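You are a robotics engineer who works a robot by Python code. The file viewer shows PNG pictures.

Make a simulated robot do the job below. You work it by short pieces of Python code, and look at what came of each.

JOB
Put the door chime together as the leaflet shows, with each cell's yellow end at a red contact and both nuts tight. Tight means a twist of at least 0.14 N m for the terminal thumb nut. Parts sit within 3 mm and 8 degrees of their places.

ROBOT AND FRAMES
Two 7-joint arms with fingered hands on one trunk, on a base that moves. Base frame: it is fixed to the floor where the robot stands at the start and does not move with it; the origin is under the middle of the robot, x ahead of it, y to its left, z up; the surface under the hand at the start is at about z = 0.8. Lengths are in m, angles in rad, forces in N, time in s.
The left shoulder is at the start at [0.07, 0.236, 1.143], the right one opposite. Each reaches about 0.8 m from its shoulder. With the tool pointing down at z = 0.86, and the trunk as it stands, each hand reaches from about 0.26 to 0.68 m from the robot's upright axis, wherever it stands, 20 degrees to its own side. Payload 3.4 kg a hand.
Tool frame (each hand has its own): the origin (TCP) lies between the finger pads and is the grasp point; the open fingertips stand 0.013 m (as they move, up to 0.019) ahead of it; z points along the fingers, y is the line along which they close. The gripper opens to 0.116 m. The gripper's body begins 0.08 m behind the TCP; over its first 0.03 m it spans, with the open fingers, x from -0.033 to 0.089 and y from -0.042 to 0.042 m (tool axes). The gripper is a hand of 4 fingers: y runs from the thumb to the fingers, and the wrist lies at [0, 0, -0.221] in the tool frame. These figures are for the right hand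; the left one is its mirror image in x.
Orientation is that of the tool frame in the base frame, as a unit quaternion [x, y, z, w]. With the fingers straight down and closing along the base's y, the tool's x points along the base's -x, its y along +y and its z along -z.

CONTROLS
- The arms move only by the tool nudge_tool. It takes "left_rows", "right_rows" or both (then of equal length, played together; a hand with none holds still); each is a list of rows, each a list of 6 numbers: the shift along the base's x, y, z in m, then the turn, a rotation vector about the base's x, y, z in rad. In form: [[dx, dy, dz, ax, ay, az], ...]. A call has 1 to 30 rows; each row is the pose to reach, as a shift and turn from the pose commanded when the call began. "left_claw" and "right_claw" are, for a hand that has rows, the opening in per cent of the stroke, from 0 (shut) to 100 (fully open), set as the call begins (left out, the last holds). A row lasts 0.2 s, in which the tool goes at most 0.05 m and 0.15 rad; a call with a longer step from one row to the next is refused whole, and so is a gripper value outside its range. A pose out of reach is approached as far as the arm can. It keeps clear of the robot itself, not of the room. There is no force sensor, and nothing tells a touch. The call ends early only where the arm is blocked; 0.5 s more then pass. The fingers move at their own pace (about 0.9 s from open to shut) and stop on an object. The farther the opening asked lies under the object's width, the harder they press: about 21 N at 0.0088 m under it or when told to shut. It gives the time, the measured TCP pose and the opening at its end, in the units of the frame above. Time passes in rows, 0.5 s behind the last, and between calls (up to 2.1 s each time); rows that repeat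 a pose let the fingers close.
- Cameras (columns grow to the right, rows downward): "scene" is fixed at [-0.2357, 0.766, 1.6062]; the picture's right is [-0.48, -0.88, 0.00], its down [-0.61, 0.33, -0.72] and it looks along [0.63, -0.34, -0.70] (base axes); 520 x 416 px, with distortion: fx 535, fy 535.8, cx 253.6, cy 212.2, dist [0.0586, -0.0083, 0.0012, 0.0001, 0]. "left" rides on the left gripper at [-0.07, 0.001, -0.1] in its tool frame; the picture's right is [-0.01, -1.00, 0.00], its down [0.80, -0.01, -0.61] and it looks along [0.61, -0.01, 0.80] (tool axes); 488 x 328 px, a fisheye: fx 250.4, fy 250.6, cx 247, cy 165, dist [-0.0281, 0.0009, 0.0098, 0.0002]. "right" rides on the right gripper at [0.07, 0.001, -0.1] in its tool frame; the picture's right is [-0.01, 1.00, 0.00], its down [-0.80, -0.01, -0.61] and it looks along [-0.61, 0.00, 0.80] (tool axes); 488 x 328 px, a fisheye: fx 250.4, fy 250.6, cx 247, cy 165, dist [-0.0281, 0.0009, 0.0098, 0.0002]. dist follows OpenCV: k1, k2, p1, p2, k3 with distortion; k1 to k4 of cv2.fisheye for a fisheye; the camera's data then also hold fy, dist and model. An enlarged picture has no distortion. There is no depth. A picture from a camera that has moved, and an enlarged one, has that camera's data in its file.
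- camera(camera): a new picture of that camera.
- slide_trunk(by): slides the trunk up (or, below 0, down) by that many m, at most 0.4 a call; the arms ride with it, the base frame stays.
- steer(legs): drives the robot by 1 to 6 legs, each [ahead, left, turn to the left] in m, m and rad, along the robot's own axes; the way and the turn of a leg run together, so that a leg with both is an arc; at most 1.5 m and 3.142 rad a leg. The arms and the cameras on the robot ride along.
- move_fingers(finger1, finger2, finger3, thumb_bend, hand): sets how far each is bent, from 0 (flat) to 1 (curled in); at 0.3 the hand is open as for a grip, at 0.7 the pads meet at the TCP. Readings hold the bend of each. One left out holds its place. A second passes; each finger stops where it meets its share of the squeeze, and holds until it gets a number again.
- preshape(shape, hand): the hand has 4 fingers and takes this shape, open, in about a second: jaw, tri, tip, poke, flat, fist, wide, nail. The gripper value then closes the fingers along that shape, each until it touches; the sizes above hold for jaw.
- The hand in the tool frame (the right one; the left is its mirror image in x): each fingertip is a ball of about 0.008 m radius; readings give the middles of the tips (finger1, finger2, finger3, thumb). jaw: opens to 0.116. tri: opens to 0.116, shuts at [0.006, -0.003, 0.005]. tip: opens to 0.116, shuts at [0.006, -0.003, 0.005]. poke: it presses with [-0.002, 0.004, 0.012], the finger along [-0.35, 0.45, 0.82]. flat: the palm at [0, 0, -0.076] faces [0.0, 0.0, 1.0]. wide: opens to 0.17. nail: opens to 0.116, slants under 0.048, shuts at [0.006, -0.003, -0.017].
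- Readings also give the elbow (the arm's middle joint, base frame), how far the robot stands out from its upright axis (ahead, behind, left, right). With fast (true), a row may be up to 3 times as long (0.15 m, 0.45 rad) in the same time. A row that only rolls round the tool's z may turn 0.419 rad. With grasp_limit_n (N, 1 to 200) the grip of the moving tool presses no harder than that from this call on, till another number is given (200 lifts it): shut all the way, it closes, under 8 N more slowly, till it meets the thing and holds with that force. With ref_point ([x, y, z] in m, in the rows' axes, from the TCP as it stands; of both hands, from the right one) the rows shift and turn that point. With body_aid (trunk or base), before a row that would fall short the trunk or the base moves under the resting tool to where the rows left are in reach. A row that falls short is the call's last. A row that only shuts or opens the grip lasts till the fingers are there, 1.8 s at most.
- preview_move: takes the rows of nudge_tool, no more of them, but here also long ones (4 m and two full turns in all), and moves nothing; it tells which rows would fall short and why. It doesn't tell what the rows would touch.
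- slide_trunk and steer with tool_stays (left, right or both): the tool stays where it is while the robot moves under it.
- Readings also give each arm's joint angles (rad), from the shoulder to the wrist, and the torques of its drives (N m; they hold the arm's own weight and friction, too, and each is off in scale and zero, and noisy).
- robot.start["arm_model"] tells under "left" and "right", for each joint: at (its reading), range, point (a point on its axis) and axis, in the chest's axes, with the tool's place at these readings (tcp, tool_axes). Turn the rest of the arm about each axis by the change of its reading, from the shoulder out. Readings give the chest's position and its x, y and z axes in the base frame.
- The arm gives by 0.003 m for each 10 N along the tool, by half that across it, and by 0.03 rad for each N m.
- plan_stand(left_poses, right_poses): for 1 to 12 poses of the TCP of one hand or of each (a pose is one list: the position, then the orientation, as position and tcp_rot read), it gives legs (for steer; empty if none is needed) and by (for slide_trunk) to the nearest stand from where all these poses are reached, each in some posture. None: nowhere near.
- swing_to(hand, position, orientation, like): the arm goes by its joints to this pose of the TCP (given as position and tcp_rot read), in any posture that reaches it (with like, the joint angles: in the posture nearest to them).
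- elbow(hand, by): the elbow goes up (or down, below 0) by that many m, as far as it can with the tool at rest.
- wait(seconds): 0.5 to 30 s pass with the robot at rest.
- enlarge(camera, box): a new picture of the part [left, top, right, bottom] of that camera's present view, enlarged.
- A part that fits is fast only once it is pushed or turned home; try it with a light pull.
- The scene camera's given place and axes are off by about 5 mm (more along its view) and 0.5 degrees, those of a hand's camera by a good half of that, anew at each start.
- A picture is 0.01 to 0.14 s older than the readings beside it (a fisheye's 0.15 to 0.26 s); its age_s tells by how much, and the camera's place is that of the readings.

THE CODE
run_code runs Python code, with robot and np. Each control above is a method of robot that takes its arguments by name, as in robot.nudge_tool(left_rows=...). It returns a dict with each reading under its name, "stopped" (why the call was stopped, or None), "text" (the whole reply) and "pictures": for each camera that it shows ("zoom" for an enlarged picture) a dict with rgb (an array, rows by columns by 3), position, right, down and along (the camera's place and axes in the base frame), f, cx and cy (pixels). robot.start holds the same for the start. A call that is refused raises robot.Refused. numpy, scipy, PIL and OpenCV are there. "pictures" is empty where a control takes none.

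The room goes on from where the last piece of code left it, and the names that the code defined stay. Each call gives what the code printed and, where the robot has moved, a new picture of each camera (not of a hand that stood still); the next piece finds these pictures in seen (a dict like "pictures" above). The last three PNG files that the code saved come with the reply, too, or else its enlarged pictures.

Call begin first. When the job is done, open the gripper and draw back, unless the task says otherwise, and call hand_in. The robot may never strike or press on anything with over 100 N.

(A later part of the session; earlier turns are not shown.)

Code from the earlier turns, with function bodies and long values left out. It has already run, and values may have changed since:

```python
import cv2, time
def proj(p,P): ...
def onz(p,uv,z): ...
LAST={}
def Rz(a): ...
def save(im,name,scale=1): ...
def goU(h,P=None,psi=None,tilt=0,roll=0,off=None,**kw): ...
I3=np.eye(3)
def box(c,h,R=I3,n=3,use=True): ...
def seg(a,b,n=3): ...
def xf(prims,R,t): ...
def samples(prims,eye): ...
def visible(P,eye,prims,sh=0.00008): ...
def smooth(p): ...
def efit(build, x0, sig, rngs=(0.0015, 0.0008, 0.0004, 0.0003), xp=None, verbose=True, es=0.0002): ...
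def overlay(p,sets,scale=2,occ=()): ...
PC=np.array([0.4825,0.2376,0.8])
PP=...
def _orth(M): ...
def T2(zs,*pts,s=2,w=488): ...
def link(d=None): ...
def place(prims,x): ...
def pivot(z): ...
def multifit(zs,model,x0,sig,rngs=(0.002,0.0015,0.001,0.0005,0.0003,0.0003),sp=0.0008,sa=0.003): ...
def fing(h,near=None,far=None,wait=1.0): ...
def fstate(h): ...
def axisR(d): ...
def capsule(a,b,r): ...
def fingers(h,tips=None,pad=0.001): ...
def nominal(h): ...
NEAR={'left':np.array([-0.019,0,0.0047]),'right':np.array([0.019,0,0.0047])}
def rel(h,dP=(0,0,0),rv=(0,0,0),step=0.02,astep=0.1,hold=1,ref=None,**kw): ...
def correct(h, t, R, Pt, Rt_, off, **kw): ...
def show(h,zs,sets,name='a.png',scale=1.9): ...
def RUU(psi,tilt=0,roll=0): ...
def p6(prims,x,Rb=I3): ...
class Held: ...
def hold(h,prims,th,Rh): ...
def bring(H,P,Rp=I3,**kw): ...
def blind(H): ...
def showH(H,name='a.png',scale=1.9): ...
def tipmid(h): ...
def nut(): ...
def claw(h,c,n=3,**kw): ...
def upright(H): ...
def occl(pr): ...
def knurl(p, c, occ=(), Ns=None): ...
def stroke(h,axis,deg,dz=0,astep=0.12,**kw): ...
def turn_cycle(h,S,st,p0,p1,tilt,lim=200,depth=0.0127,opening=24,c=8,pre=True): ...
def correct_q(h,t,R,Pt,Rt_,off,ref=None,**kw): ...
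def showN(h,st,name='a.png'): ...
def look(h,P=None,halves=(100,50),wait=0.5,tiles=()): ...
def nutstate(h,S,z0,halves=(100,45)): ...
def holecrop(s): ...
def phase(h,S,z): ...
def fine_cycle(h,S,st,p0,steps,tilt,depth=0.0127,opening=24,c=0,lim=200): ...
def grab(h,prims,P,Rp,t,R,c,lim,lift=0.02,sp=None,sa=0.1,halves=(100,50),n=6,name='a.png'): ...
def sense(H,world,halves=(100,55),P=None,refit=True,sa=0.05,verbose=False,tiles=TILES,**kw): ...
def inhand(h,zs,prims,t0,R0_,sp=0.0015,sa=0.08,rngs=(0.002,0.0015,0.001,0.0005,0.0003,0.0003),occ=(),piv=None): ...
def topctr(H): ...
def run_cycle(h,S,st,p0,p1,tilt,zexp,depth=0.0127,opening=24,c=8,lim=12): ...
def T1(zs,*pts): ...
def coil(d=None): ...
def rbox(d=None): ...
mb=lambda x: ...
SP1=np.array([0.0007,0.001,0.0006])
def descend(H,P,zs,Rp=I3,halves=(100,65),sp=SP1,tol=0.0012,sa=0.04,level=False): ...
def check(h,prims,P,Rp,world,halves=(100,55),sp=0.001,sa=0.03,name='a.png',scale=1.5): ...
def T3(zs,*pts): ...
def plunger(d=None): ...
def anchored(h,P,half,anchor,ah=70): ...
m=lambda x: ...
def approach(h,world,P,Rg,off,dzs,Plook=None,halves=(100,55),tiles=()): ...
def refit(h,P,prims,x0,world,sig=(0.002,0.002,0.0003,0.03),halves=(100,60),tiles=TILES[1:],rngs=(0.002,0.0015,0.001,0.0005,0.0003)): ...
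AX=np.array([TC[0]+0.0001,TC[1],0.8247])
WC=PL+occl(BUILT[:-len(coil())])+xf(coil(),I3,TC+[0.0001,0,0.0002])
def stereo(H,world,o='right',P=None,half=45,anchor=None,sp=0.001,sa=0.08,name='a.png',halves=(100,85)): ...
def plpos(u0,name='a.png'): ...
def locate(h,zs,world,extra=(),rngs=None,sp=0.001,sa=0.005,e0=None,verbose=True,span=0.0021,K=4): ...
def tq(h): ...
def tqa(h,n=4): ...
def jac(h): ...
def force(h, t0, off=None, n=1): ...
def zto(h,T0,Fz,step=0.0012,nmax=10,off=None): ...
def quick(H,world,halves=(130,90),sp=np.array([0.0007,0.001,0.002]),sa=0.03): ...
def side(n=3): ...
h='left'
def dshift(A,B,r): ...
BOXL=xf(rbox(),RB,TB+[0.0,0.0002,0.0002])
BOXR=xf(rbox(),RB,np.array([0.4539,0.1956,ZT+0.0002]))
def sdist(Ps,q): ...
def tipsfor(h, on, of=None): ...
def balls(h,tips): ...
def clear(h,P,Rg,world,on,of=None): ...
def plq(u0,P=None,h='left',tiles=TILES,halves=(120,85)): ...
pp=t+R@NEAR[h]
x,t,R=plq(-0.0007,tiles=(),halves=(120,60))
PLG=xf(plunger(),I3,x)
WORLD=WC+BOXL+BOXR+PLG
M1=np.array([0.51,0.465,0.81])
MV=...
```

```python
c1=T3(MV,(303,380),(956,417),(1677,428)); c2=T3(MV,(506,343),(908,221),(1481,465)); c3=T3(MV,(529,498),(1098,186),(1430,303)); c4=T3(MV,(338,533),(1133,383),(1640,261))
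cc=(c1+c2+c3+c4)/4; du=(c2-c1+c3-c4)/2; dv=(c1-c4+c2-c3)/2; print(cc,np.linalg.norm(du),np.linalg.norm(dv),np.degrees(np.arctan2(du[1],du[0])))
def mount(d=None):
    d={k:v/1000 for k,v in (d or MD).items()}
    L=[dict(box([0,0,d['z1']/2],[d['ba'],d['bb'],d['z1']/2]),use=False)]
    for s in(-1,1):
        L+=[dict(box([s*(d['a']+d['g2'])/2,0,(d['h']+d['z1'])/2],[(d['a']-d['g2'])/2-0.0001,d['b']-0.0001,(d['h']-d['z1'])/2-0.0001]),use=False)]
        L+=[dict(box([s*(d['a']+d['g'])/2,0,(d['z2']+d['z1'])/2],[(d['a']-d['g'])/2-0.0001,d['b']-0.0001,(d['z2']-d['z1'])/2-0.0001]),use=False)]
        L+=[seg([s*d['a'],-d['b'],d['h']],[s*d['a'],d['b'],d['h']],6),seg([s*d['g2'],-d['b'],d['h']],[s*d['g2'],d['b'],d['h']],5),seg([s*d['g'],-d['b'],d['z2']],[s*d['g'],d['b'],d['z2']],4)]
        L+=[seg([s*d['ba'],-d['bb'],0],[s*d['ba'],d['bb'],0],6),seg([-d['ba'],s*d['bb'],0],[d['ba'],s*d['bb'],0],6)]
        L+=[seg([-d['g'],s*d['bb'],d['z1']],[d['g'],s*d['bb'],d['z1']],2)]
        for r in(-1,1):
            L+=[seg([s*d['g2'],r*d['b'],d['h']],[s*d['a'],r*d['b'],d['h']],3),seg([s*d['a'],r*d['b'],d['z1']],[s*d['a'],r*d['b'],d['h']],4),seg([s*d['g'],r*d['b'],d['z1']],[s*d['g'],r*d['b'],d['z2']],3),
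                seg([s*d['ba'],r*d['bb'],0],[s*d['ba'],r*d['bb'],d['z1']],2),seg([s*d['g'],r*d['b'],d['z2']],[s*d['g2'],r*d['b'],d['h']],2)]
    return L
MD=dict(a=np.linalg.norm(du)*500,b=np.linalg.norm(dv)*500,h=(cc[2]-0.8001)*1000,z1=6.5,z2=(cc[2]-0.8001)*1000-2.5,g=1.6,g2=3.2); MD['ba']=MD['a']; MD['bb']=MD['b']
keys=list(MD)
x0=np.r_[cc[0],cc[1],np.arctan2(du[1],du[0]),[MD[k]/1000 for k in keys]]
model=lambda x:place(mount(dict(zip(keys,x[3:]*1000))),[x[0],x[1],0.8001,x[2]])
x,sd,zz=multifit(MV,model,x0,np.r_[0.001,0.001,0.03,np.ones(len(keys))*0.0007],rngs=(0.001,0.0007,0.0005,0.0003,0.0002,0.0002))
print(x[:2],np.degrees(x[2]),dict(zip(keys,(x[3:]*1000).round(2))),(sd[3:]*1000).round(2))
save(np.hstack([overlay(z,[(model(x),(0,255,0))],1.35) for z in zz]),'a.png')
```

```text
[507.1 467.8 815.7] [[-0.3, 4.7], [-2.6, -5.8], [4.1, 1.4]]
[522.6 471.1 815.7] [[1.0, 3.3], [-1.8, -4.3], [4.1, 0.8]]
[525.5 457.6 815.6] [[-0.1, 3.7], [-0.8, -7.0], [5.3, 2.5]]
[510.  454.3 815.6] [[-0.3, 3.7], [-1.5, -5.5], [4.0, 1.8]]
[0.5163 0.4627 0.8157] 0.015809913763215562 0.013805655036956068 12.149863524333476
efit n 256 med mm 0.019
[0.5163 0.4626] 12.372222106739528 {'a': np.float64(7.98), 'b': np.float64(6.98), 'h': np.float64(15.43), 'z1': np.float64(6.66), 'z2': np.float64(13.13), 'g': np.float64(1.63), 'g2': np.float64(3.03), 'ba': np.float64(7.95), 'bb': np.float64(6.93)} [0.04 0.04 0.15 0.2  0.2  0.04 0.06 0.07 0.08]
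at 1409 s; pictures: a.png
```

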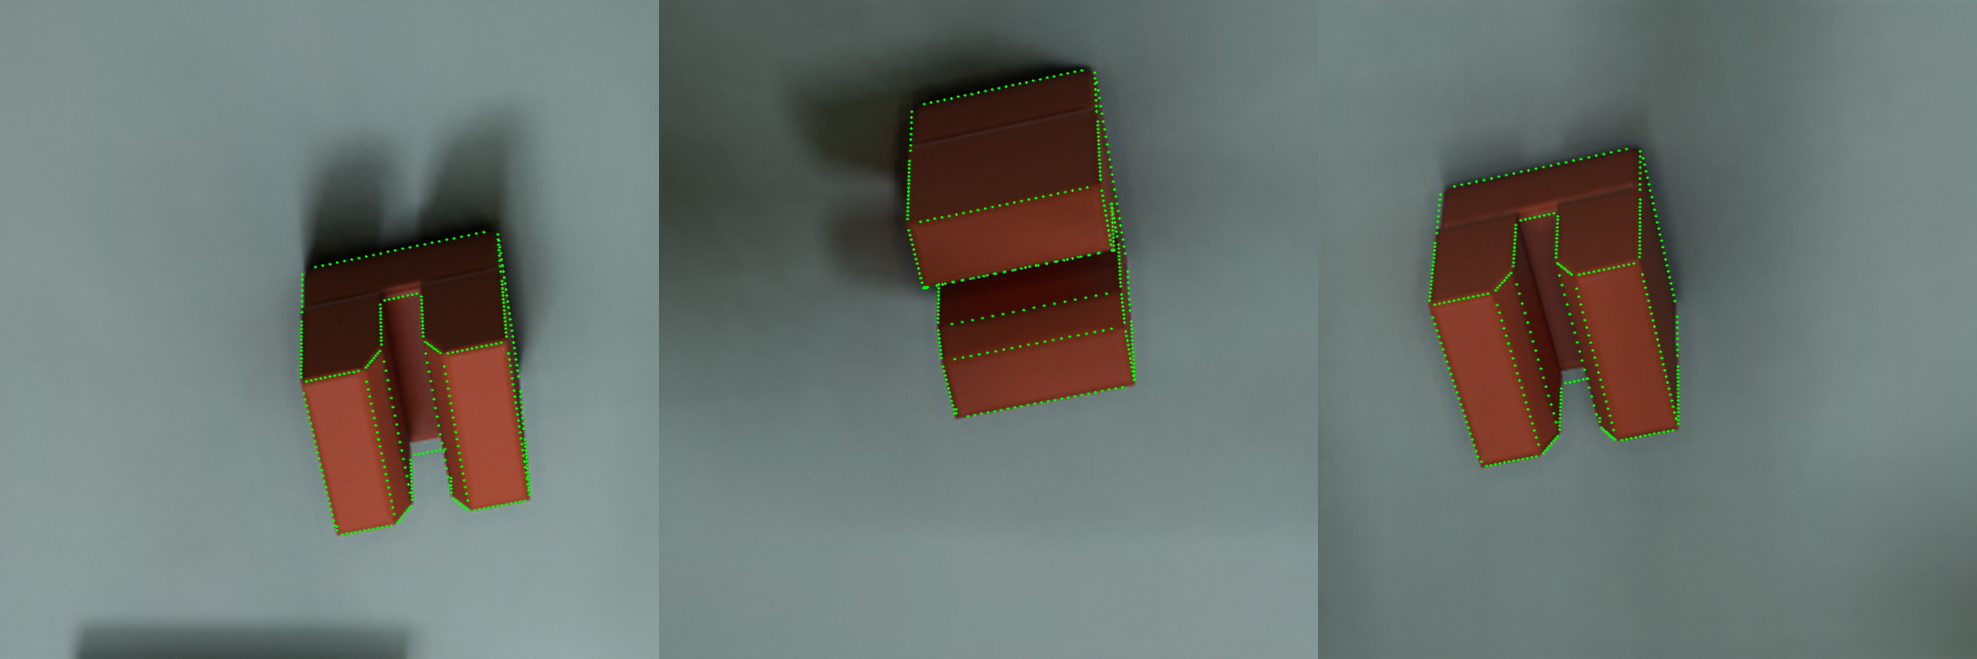

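```python
MD=dict(zip(keys,x[3:]*1000)); MD.update(z1=5.0,ba=7.97,bb=6.97); MA=[x[0],x[1],0.8001,x[2]]
SV=[]
for P,psi in (([0.50,0.49,0.91],0),([0.57,0.49,0.91],180)):
    if psi==180: goU(h,[0.53,0.49,0.92],90,10,off=NEAR[h])
    goU(h,P,psi,15,off=NEAR[h]); SV+=look(h,[0.535,0.485,0.81],(105,))
save(np.hstack([z['rgb'] for z in SV]),'a.png',2); print(LAST['left_joint angles'])
```

```text
[1.101, 1.3, -1.211, 1.883, -1.866, 1.295, 2.162]
at 1420 s; pictures: scene, left, a.png
```

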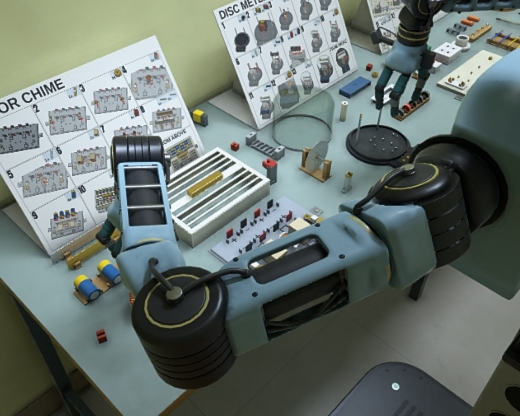

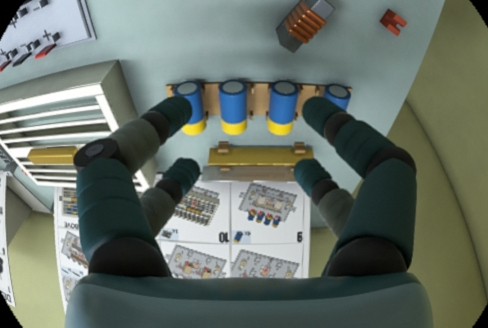

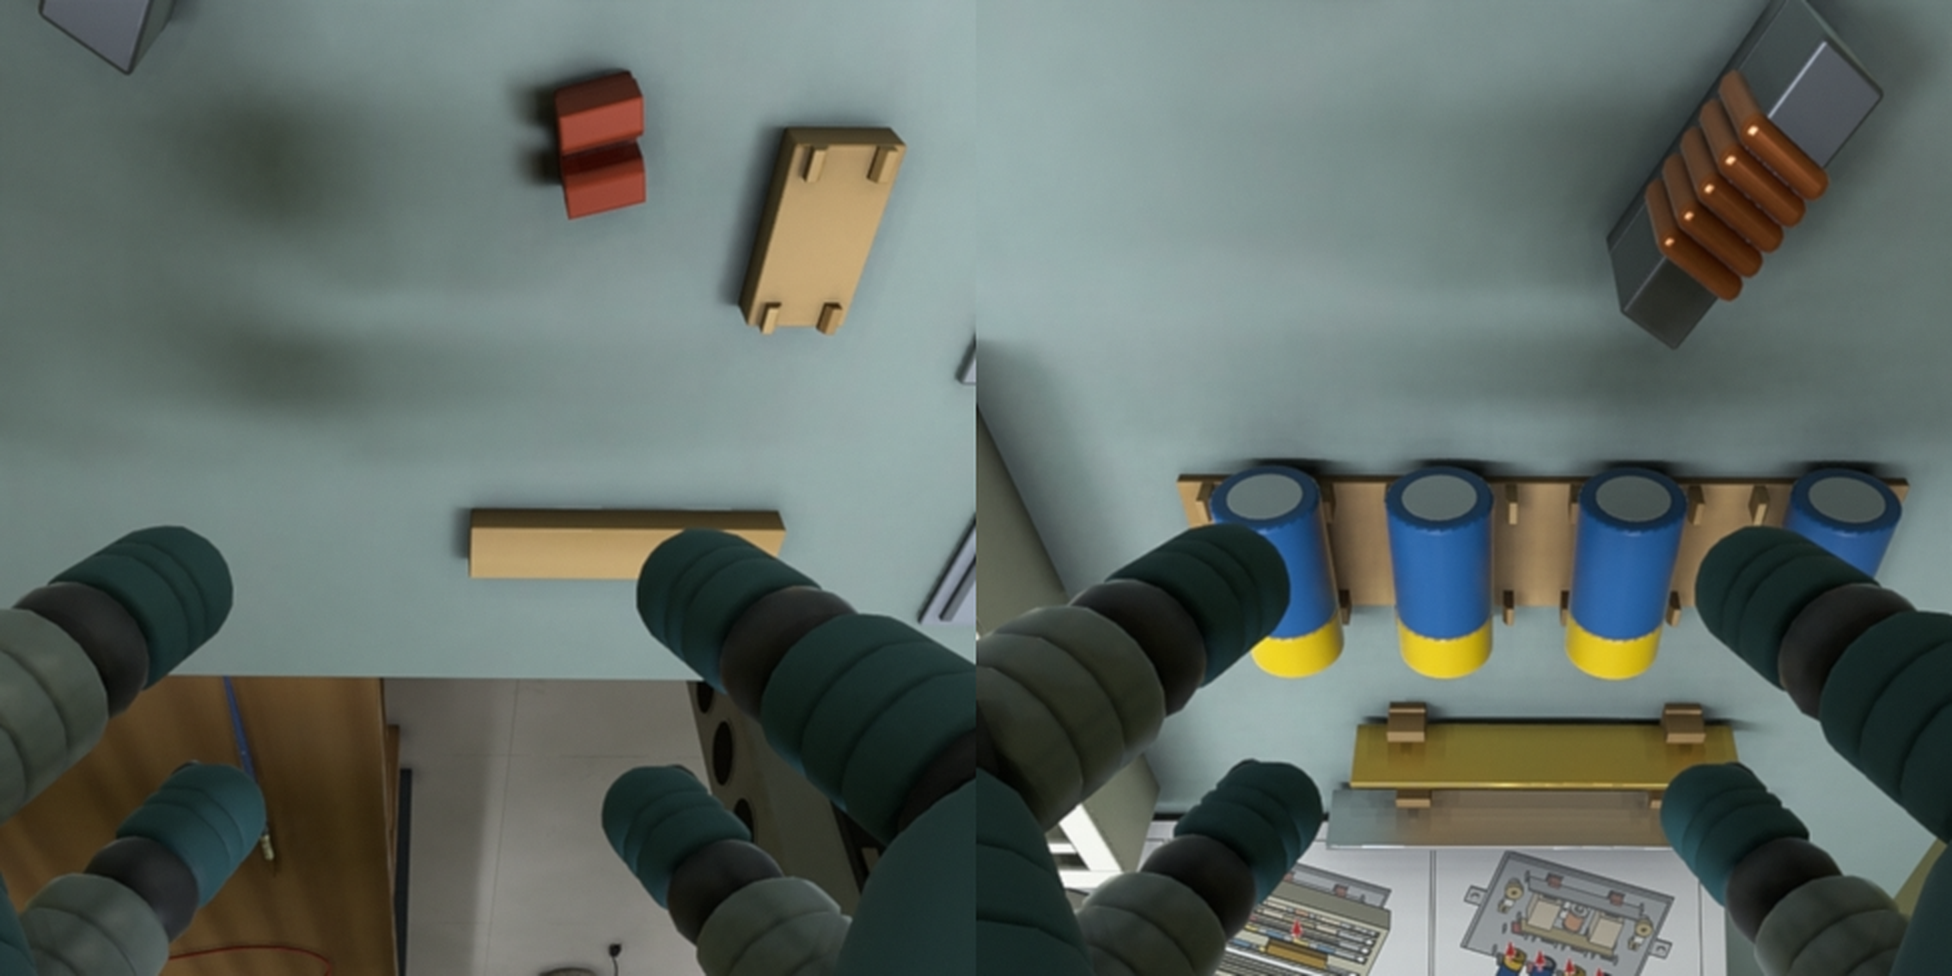

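```python
def px(z,x,y,zz,s=2,k=0): return onz(z,((x+0.5)/s-0.5-488*k,(y+0.5)/s-0.5),zz)
def boxfrom(c,ztop):
    c=np.array(c); e1=(c[1]-c[0]+c[2]-c[3])/2; e2=(c[3]-c[0]+c[2]-c[1])/2; m=c.mean(0); m[2]=(ztop+0.8)/2
    return box(m,[np.linalg.norm(e1)/2,np.linalg.norm(e2)/2,(ztop-0.8)/2],Rz(np.degrees(np.arctan2(e1[1],e1[0]))),use=False)
tr=[px(SV[1],x,y,0.822,k=1) for x,y in ((1823,42),(1882,95),(1675,348),(1620,312))]; cr=[px(SV[0],x,y,0.81) for x,y in ((795,143),(906,143),(845,326),(750,326))]
print(np.round(tr,3),np.round(cr,3)); OBS=[boxfrom(tr,0.826),boxfrom(cr,0.818)]
yaw=np.degrees(MA[3])+180; MA[3]=np.radians(yaw); Pg=np.array(MA[:3])+[0,0,0.0123]; Rg=RUU(yaw,3)
print(clear(h,Pg,Rg,OBS,0.030))
claw(h,26,3,grasp_limit_n=10)
goU(h,Pg+[0,0,0.045],yaw,3,off=NEAR[h]); WB=place(mount(),MA)
zs,t,R=approach(h,WB,Pg,Rg,NEAR[h],[0.025,0.012,None],Plook=np.array(MA[:3])+[0,0,0.008],halves=(70,40))
show(h,zs,[(WB,(0,255,0))],scale=1.4)
```

```text
[[0.534 0.541 0.822]
 [0.54  0.552 0.822]
 [0.582 0.525 0.822]
 [0.575 0.514 0.822]] [[0.519 0.427 0.81 ]
 [0.519 0.407 0.81 ]
 [0.487 0.406 0.81 ]
 [0.487 0.426 0.81 ]]
[(np.float64(1.3), [20.0, 179.0, 9.0]), (np.float64(35.2), [20.0, 179.0, 9.0]), (np.float64(16.3), [75.0, 295.0, 13.0]), (np.float64(39.2), [75.0, 295.0, 13.0])]
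  cam shift mm [ 0.1  0.2 -0.5] deg [-0.04  0.13  0.  ] sd [0.27 0.24 0.41] score/pt 7.30 n 158
  move mm [ -0.1   -1.53 -19.25] deg [ 0.18 -0.31 -0.13]
  move mm [  0.03  -0.16 -12.68] deg [-0.17 -0.08 -0.13]
AT [-0.6  -1.34 12.26] [-0.2 -0.3  0.2]
at 1426 s; pictures: scene, left, a.png
```

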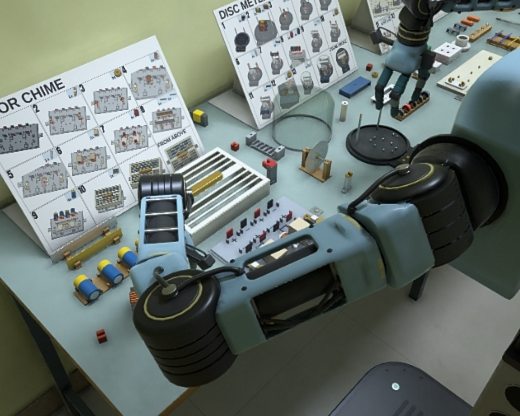

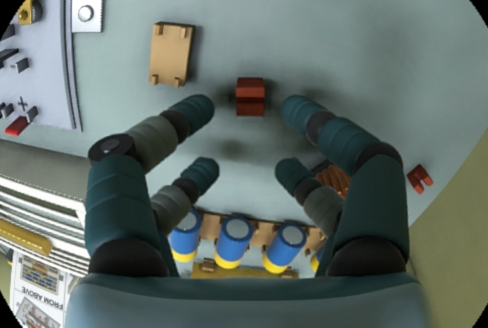

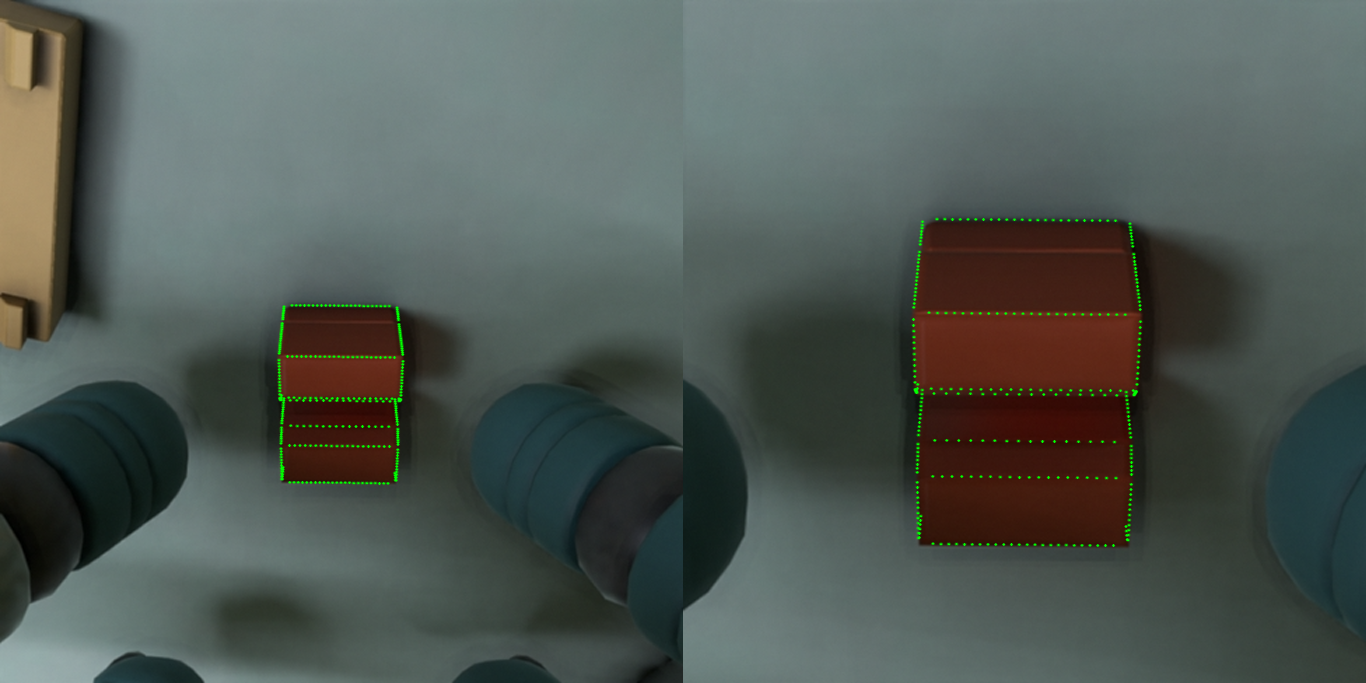

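```python
claw(h,21,3); Pg=np.array(MA[:3])+[0,0,0.0118]
def godown(h,WB,Pg,Rg,Pl,dzs=(0.005,0.0),halves=(70,45),tol=0.001):
    zs,t,R=approach(h,WB,Pg,Rg,NEAR[h],list(dzs)+[None],Plook=Pl,halves=halves)
    for i in range(2):
        if np.linalg.norm(t+R@NEAR[h]-Pg)<tol: break
        zs,t,R=approach(h,WB,Pg,Rg,NEAR[h],[0.0,None],Plook=Pl,halves=halves)
    return zs,t,R
zs,t,R=godown(h,WB,Pg,Rg,np.array(MA[:3])+[0,0,0.008])
H=grab(h,mount(),MA[:3],Rz(yaw),t,R,3,10,lift=0.02,halves=(70,40))
```

```text
cam shift mm [ 0.1 -0.  -0.3] deg [-0.05  0.07 -0.  ] sd [0.2  0.13 0.35] score/pt 6.78 n 152
  move mm [ 1.06  1.12 -7.16] deg [ 0.25  0.27 -0.06]
  move mm [-0.18  0.46 -5.32] deg [-0.01 -0.21  0.26]
AT [-0.22  0.28  0.8 ] [ 0.1  0.2 -0.3]
expect [-19.4653   0.3409  17.2915]
w 0.0094 [0.67, 0.72, 0.71, 0.67] [[-18.7, 13.4, 4.7], [18.5, 5.1, 1.6], [19.4, -6.3, 1.7], [-18.8, -11.9, 4.4]]
w 0.0094 [0.67, 0.72, 0.71, 0.67] [[-18.7, 13.4, 4.7], [18.5, 5.1, 1.6], [19.4, -6.3, 1.7], [-18.8, -11.9, 4.4]]
  in hand mm [-19.04   0.39  17.02] slid [ 0.2  -0.02 -0.27] turned deg [0.7 1.1 0.4] sd [0.6 0.3 0.4]
rpy [  -0.6602    1.103  -167.3597]
at 1434 s; pictures: scene, left, a.png
```

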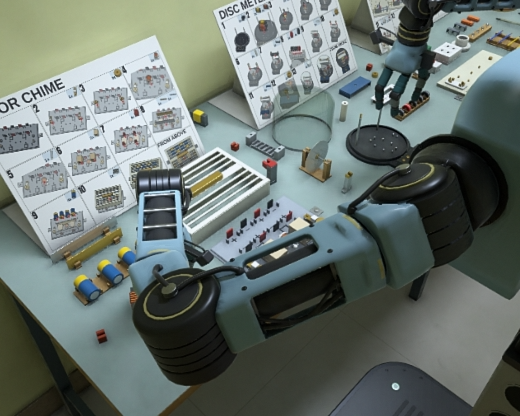

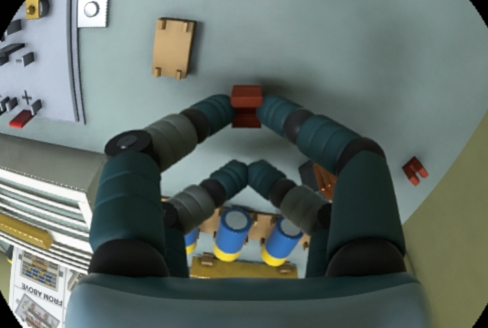

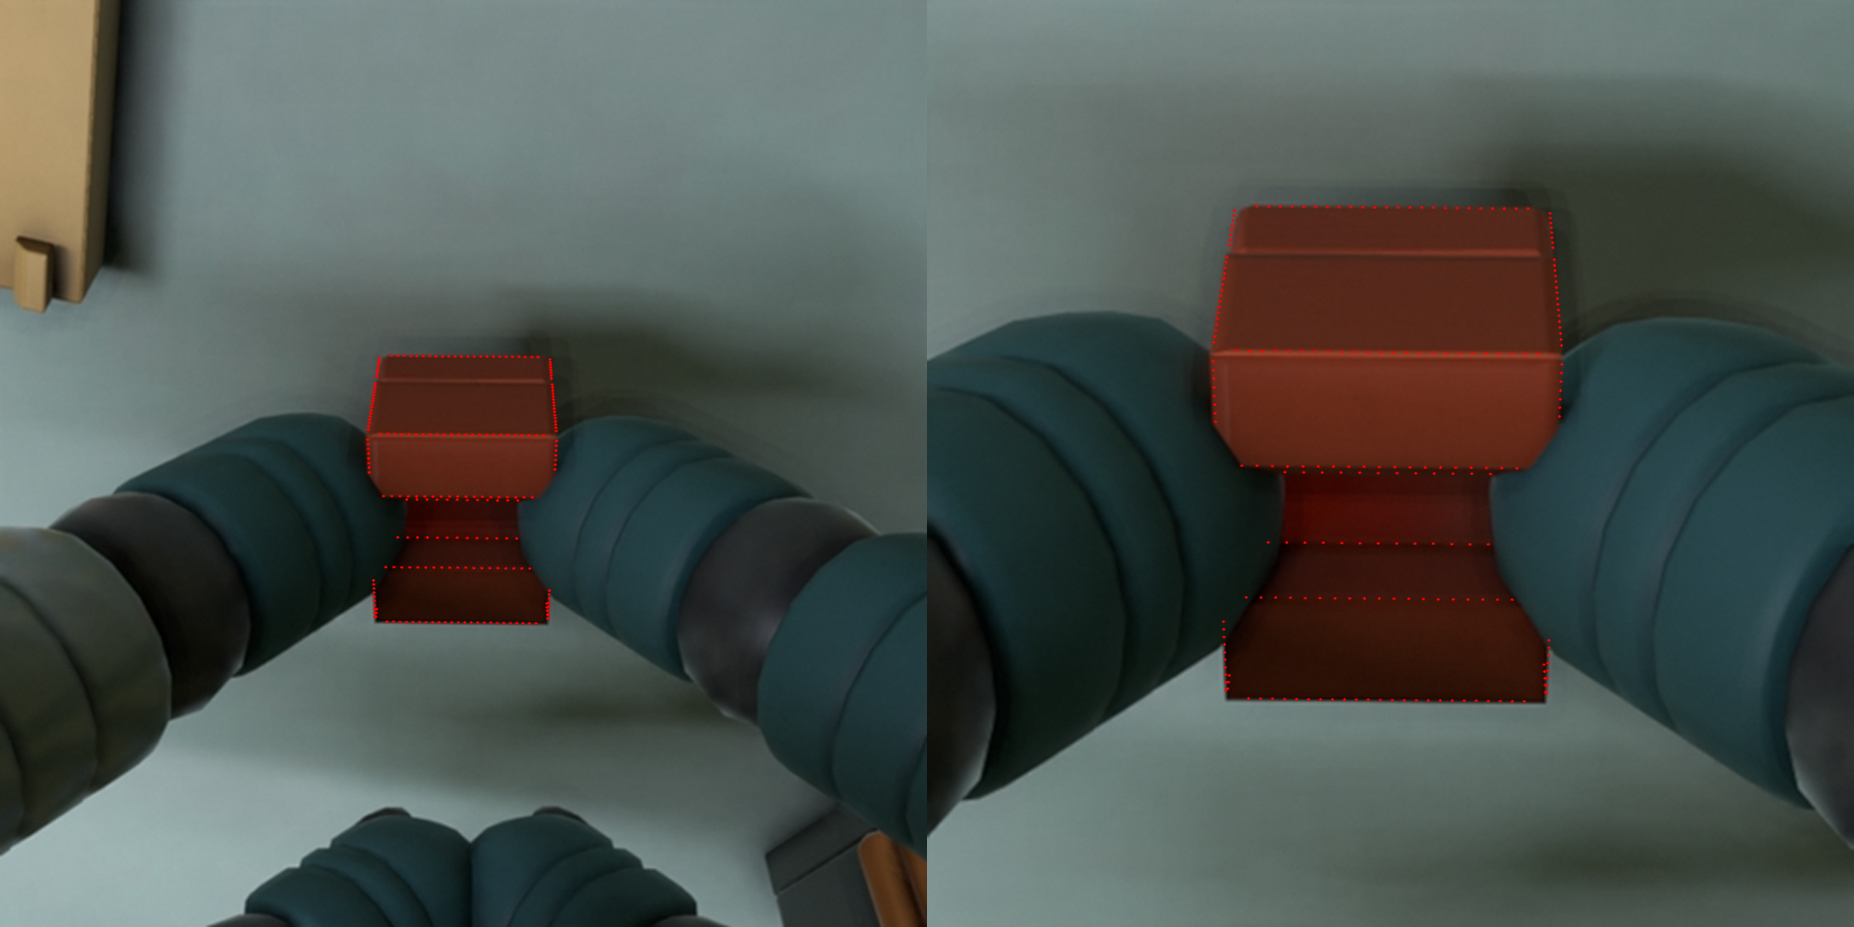

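```python
print({k:round(float(v),2) for k,v in PP.items()} if isinstance(PP,dict) else PP)
SOCK={'bl':PC+[0.0053,0.0349,0.0063],'br':PC+[0.0053,-0.0349,0.0063],'fl':PC+[-0.0626,0.042,0.0063],'fr':PC+[-0.0626,-0.042,0.0063]}
TM=SOCK['br']; RM=Rz(180)
print(clear(h,TM+[0,0,0.012],RUU(180,3),WORLD,0.010,0.0),clear(h,TM+[0,0,0.012],RUU(180,3),WORLD,0.022))
rel(h,[0,0,0.07],step=0.015); goU(h,[0.49,0.33,0.92],180,3,off=NEAR[h],step=0.025); goU(h,TM+[0,0,0.085],180,3,off=NEAR[h]); print(LAST['left_joint angles'])
blind(H); bring(H,TM+[0,0,0.038],RM,step=0.01); print(*quick(H,WORLD,halves=(110,45),sp=SP1))
for dz in (0.018,0.008):
    bring(H,TM+[0,0,dz],RM,step=0.004); print(*quick(H,WORLD,halves=(110,45),sp=SP1*0.5,sa=0.02))
showH(H,scale=1.5)
```

```text
{'zt': 6.3, 'ac': -28.78, 'bc': 13.04, 'bb': 42.03, 'ab': 13.01, 'hp': 5.0, 'rp': 2.51, 'as1': 5.28, 'bs1': 34.93, 'as2': -62.6, 'bs2': 41.98, 'hs': 3.64, 'so_a': 10.62, 'so_b': 9.73, 'ap': -4.73, 'at': -42.76, 'bp': 88.0, 'hpost': 7.81, 'rpost': 6.96, 'hpin': 6.28, 'hst': 11.9, 'rst': 2.33, 'cf': 21.61, 'cb': 73.56, 'hc': 21.32, 'wc': 7.99, 'hg': 10.78, 'ga1': 28.77, 'ga2': 66.22, 'gb': 13.38, 'e1': 63.34, 'e2': 75.88, 'he': 13.9, 'La': 79.14, 'Lb': 109.05, 'sa1': 34.64, 'sa2': 62.48, 'sm1': 31.86, 'sm2': 63.07}
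[(np.float64(1.7), [5.0, -43.0, 8.0]), (np.float64(3.5), [29.0, -45.0, 12.0]), (np.float64(5.1), [29.0, -35.0, 12.0]), (np.float64(1.7), [5.0, -26.0, 8.0])] [(np.float64(-1.4), [5.0, -65.0, 13.0]), (np.float64(5.6), [29.0, -45.0, 12.0]), (np.float64(6.0), [0.0, 0.0, 3.0]), (np.float64(4.0), [0.0, 0.0, 3.0])]
[1.189, 0.555, -1.386, 1.925, -1.934, 1.648, 2.894]
  move mm [ -1.    -1.19 -36.44] deg [-0.64  1.13  0.18]
[486.63 202.61 844.25] [   0.1    0.1 -179.9] 856.51
  move mm [  1.17   0.09 -19.95] deg [ 0.06  0.1  -0.12]
[487.49 203.62 822.73] [  -0.    -0.1 -179.9] 834.93
  move mm [ 0.31 -0.92 -8.43] deg [-0.02 -0.08 -0.1 ]
[487.87 202.13 814.18] [  -0.1    0.  -179.6] 826.34
at 1443 s; pictures: scene, left, a.png
```

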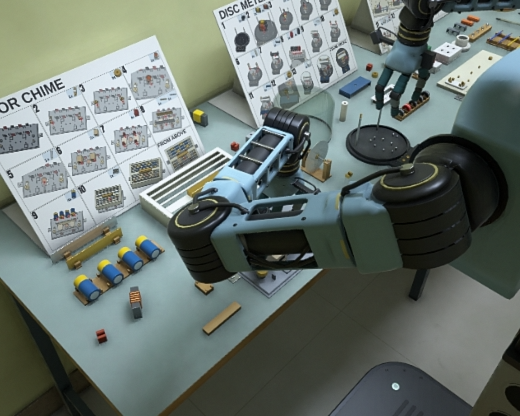

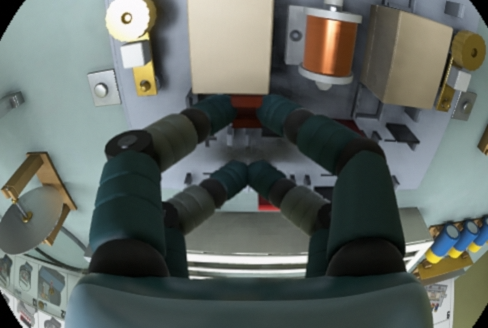

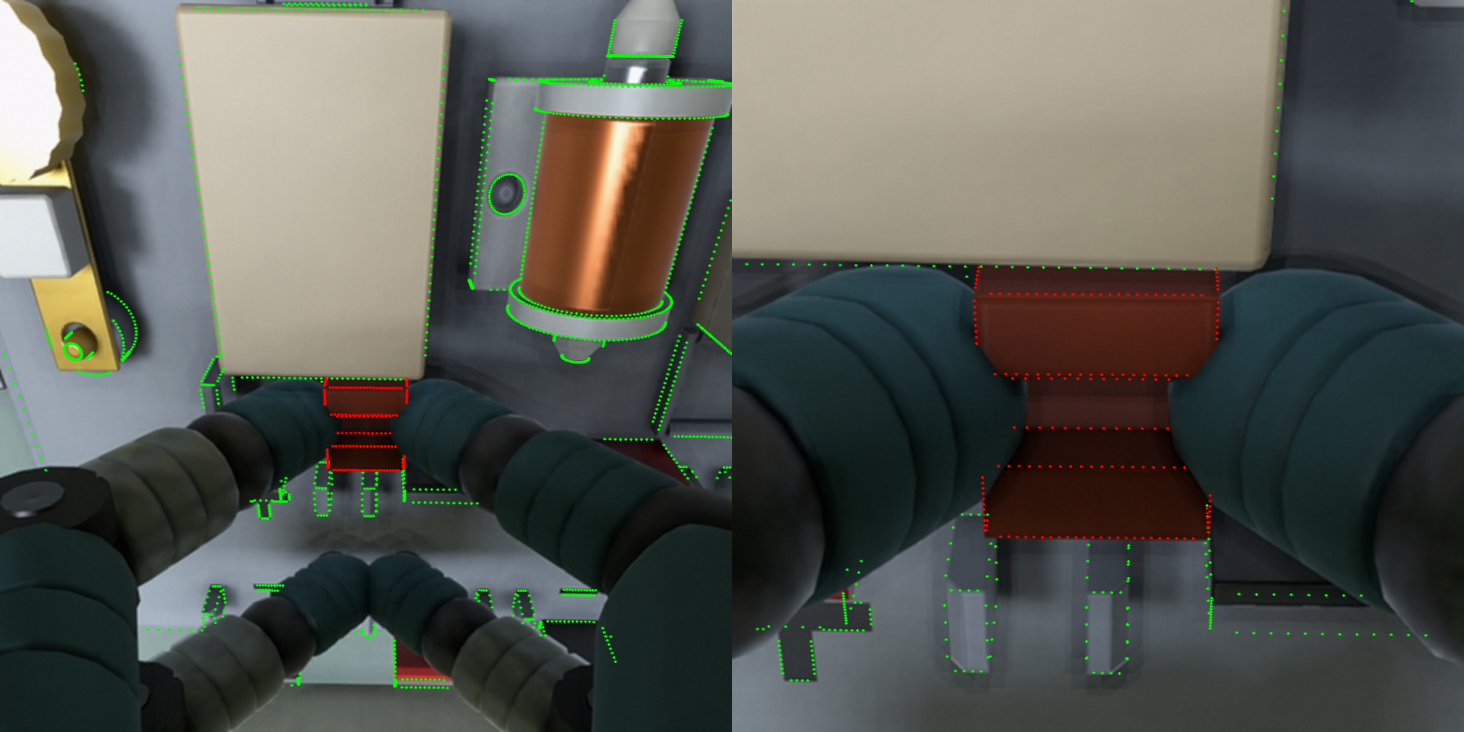

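```python
T0=tqa(h)
for dz in (0.0048,0.002):
    d=TM+[0,0,dz]-H.P; rel(h,d,step=0.002); F=force(h,T0,n=2); print(F,*quick(H,WORLD,halves=(110,45),sp=SP1*0.7,sa=0.02))
    if F[2]<-3: break
if H.P[2]<TM[2]+0.0028:
    zto(h,T0,-7,step=0.0012,nmax=6); print(*quick(H,WORLD,halves=(110,45),sp=np.array([0.0005,0.0007,0.001]),sa=0.02))
showH(H,scale=1.4)
```

```text
[0.  0.  0.2] [488.25 202.07 810.57] [  -0.1    0.5 -179.5] 822.63
[-0.1  0.6 -0.6] [487.51 203.21 808.97] [  -0.1    0.4 -179.6] 820.94
   -1.2 [ 0.2  0.4 -1.2] [507.  202.8 826.6]
   -2.4 [-0.8  1.7 -1.8] [506.8 204.  824.5]
   -3.6 [-1.   1.4 -3.4] [507.  203.6 824.3]
   -4.8 [-1.7  1.7 -5.7] [506.7 202.1 824.2]
   -6.0 [-1.9  1.2 -7.5] [506.7 202.1 823.7]
[487.94 202.91 806.46] [  -0.1    0.5 -179.7] 817.6
at 1451 s; pictures: scene, left, a.png
```

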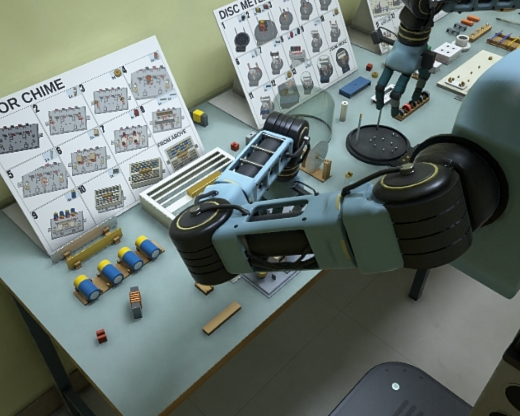

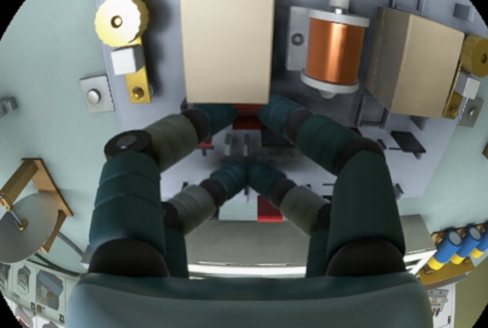

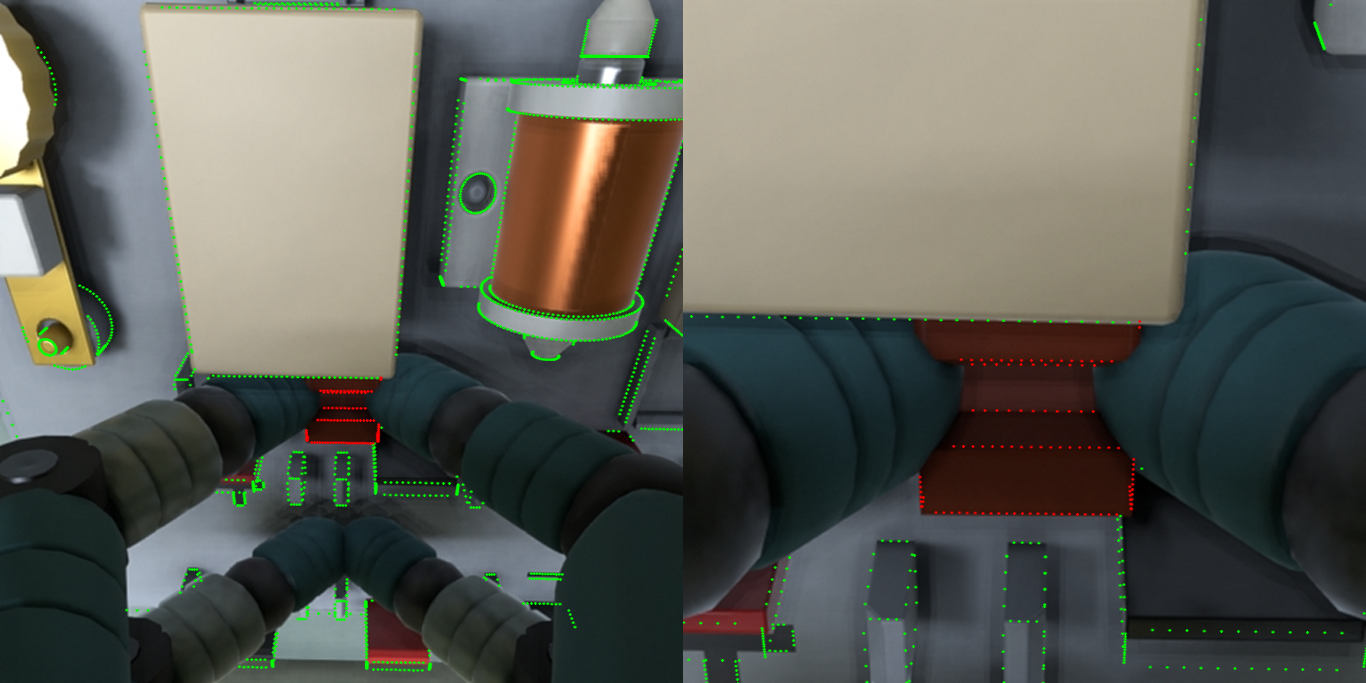

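```python
def pull(H,T0,world,halves=(110,45),Fz=2.5,step=0.0008,nmax=9):
    h=H.h; z0=H.P[2]; tot=0; F=force(h,T0,n=2)
    while F[2]<-1.5 and tot<0.012:
        s=min(0.003,max(0.0008,-F[2]/3500)); rel(h,[0,0,s],step=0.0015); tot+=s; F=force(h,T0,n=2)
    print('  unloaded after %.1f'%(tot*1000),F); up=0
    for i in range(nmax):
        rel(h,[0,0,step],step=step); up+=step; F=force(h,T0,n=3); print('  pull %.1f'%(up*1000),F)
        if F[2]>Fz or up>0.0033: break
    print(*quick(H,world,halves=halves,sp=np.array([0.0005,0.0007,0.001]),sa=0.02)); ok=F[2]>Fz*0.8 and H.P[2]-z0<0.0007; print('HOLDS' if ok else 'NOT FAST'); 
    rel(h,[0,0,-up-0.0005],step=0.0015); return ok
ok=pull(H,T0,WORLD)
```

```text
unloaded after 4.9 [-1.4  2.   0.3]
  pull 0.8 [0.2 0.8 3.1]
[487.78 202.79 807.  ] [  -0.2    0.6 -179.9] 819.26
HOLDS
at 1461 s; pictures: scene, 2540_zoom.png, 2541_zoom.png, 2542_zoom.png
```

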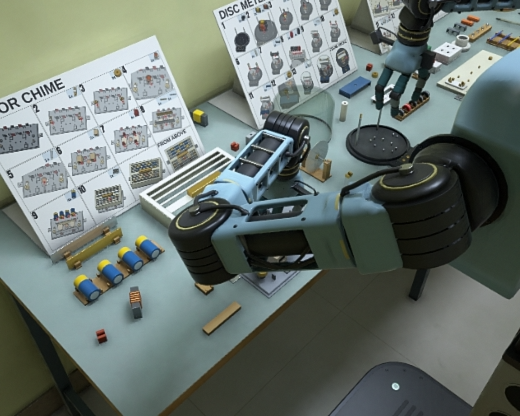

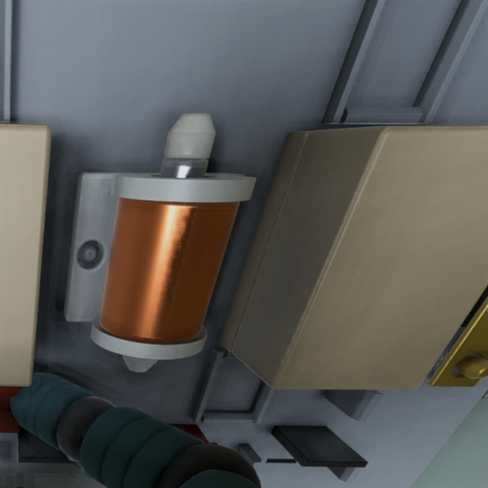

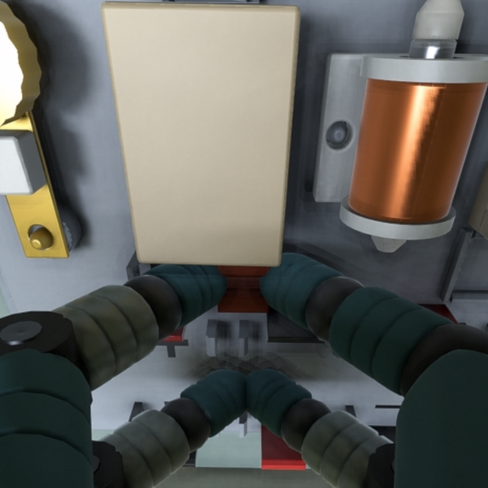

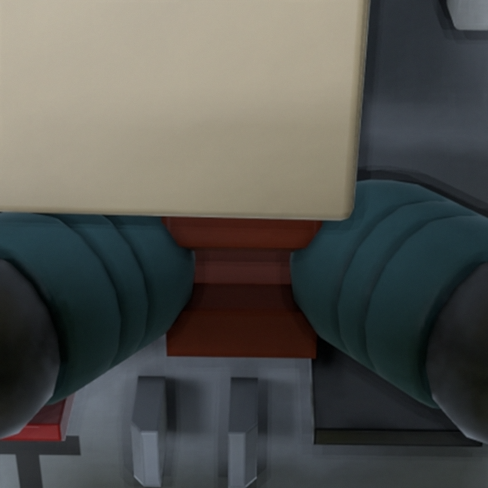

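```python
def toppress(h,dz,Fz=-14,c=15):
    claw(h,c,4); rel(h,[0,0,dz],step=0.005); claw(h,0,4,grasp_limit_n=15); T0=tqa(h,3)
    zto(h,T0,Fz,step=0.002,nmax=8); rel(h,[0,0,0.012],step=0.004)
toppress(h,0.016)
rel(h,[0,0,0.02],step=0.01); claw(h,30,3,grasp_limit_n=10); rel(h,[0.03,0,0],step=0.015)
x=check(h,mount(),TM,RM,WORLD,halves=(110,40),scale=1.3)
```

```text
-2.0 [ 0.4 -0.5 -1.2] [506.4 204.3 838.9]
   -4.0 [ 0.3 -0.5 -1.8] [506.9 203.6 837.8]
   -6.0 [ 0.1  0.  -6. ] [506.9 203.3 837.3]
   -8.0 [  0.3  -0.4 -11.1] [507.  203.1 837.7]
   -10.0 [  1.   -1.3 -16.1] [507.  203.  837.6]
efit n 117 med mm 0.052
CHECK offset mm [0.03 0.01 0.88] deg [ 0.4 -0.1  0.1] sd [0.07 0.14 0.4 ]
at 1475 s; pictures: scene, left, a.png
```

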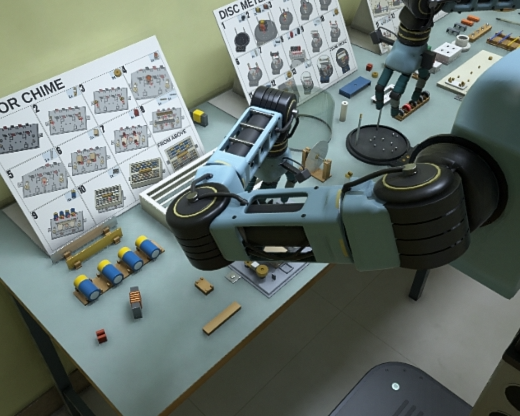

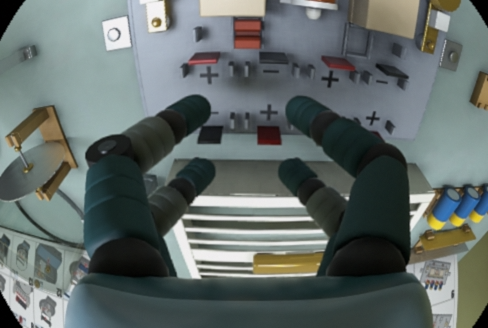

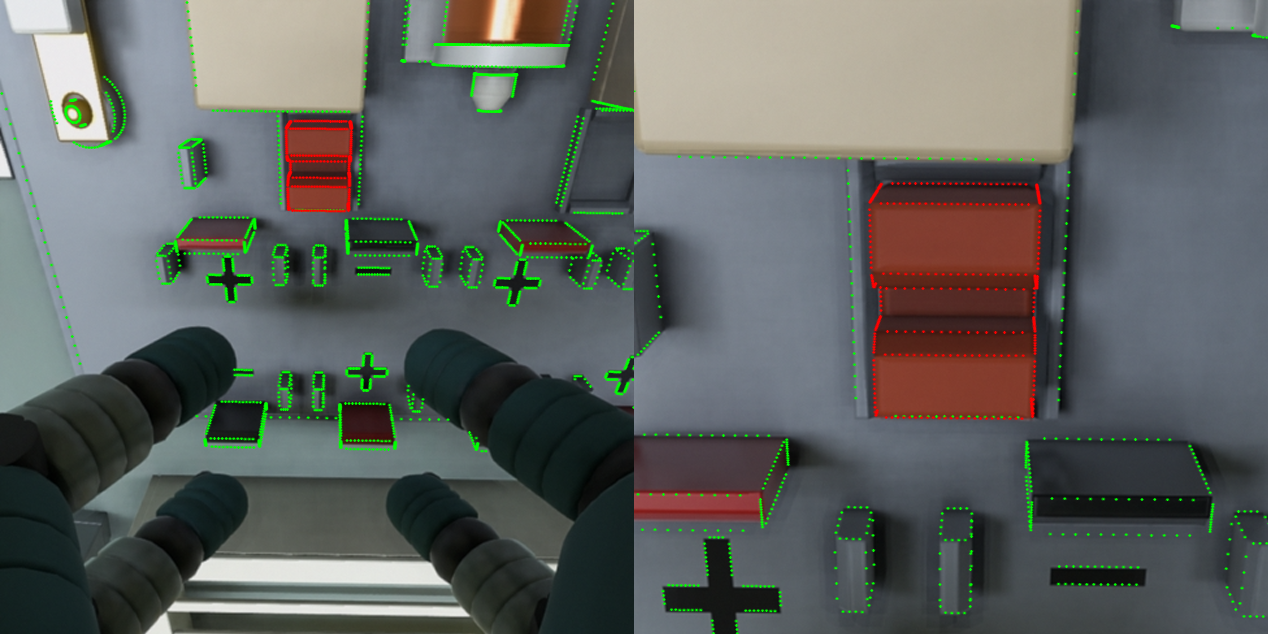

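```python
WORLD=WORLD+xf(mount(),RM,TM+[0,0,0.0002])
def edgescore(z,prims,oc=()):
    P,D=samples(prims,z['position']); v=visible(P,z['position'],list(prims)+list(oc)); uv=proj(z,P); Hh,Ww=z['rgb'].shape[:2]
    v&=(uv[:,0]>8)&(uv[:,0]<Ww-8)&(uv[:,1]>8)&(uv[:,1]<Hh-8)
    if v.sum()<3: return 0
    P=P[v];D=D[v]; tt=proj(z,P+D*1e-4)-uv[v]; tt/=np.maximum(np.linalg.norm(tt,axis=1),1e-9)[:,None]; n=np.c_[-tt[:,1],tt[:,0]]
    if '_g' not in z:
        s=cv2.GaussianBlur(smooth(z),(0,0),1.0); z['_g']=(cv2.Sobel(s,cv2.CV_32F,1,0)/8,cv2.Sobel(s,cv2.CV_32F,0,1)/8)
    u=uv[v].astype(np.float32)[None]; gx,gy=[cv2.remap(g,u[...,0],u[...,1],cv2.INTER_LINEAR)[0] for g in z['_g']]
    return np.minimum(np.linalg.norm(gx*n[:,:1]+gy*n[:,1:],axis=1),8).mean()
def redc(z,zz=0.81):
    a=z['rgb'].astype(float); m=((a[...,0]>1.55*a[...,1])&(a[...,0]>1.55*a[...,2])&(a[...,0]>25)).astype(np.uint8); m=cv2.morphologyEx(m,cv2.MORPH_CLOSE,np.ones((9,9),np.uint8))
    n,lab,st,ce=cv2.connectedComponentsWithStats(m); Hh,Ww=m.shape; sc=[st[i,4]/(1+(np.hypot(ce[i,0]-Ww/2,ce[i,1]-Hh/2)/150)**2) for i in range(1,n)]; i=1+int(np.argmax(sc))
    return onz(z,ce[i],zz)
def findmount(h,P,zt=0.8001,name='a.png'):
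    z=look(h,P,(60,))[0]; c=redc(z,zt+0.009); z=look(h,c,(28,),wait=0)[0]; c=redc(z,zt+0.009); res=[]
    for y in range(0,180,15):
        x,sd=efit(lambda x:[(z,place(mount(),x),())],[c[0],c[1],zt,np.radians(y)],[0.002,0.002,0.0005,0.15],rngs=(0.002,0.0015,0.001,0.0005,0.0003),verbose=False)
        res.append((edgescore(z,place(mount(),x)),x))
    res.sort(key=lambda r:-r[0]); print([(round(s,1),round(np.degrees(x[3]))) for s,x in res[:5]]); x=res[0][1]; print('mount',x[:3].round(4),np.degrees(x[3]).round(1))
    if name: save(overlay(z,[(place(mount(),x),(0,255,0))],1.3),name)
    return list(x)
rel(h,[-0.02,0,0.06],step=0.02); goU(h,[0.50,0.45,0.93],130,3,off=NEAR[h],step=0.025); goU(h,[0.545,0.61,0.875],90,3,off=NEAR[h],step=0.025)
MB=findmount(h,[0.55,0.61,0.81])
```

```text
[(np.float64(6.7), 159), (np.float64(6.7), 159), (np.float64(3.3), -1), (np.float64(2.8), 58), (np.float64(2.6), 83)]
mount [0.5476 0.6123 0.8001] 159.3
at 1482 s; pictures: scene, left, a.png
```

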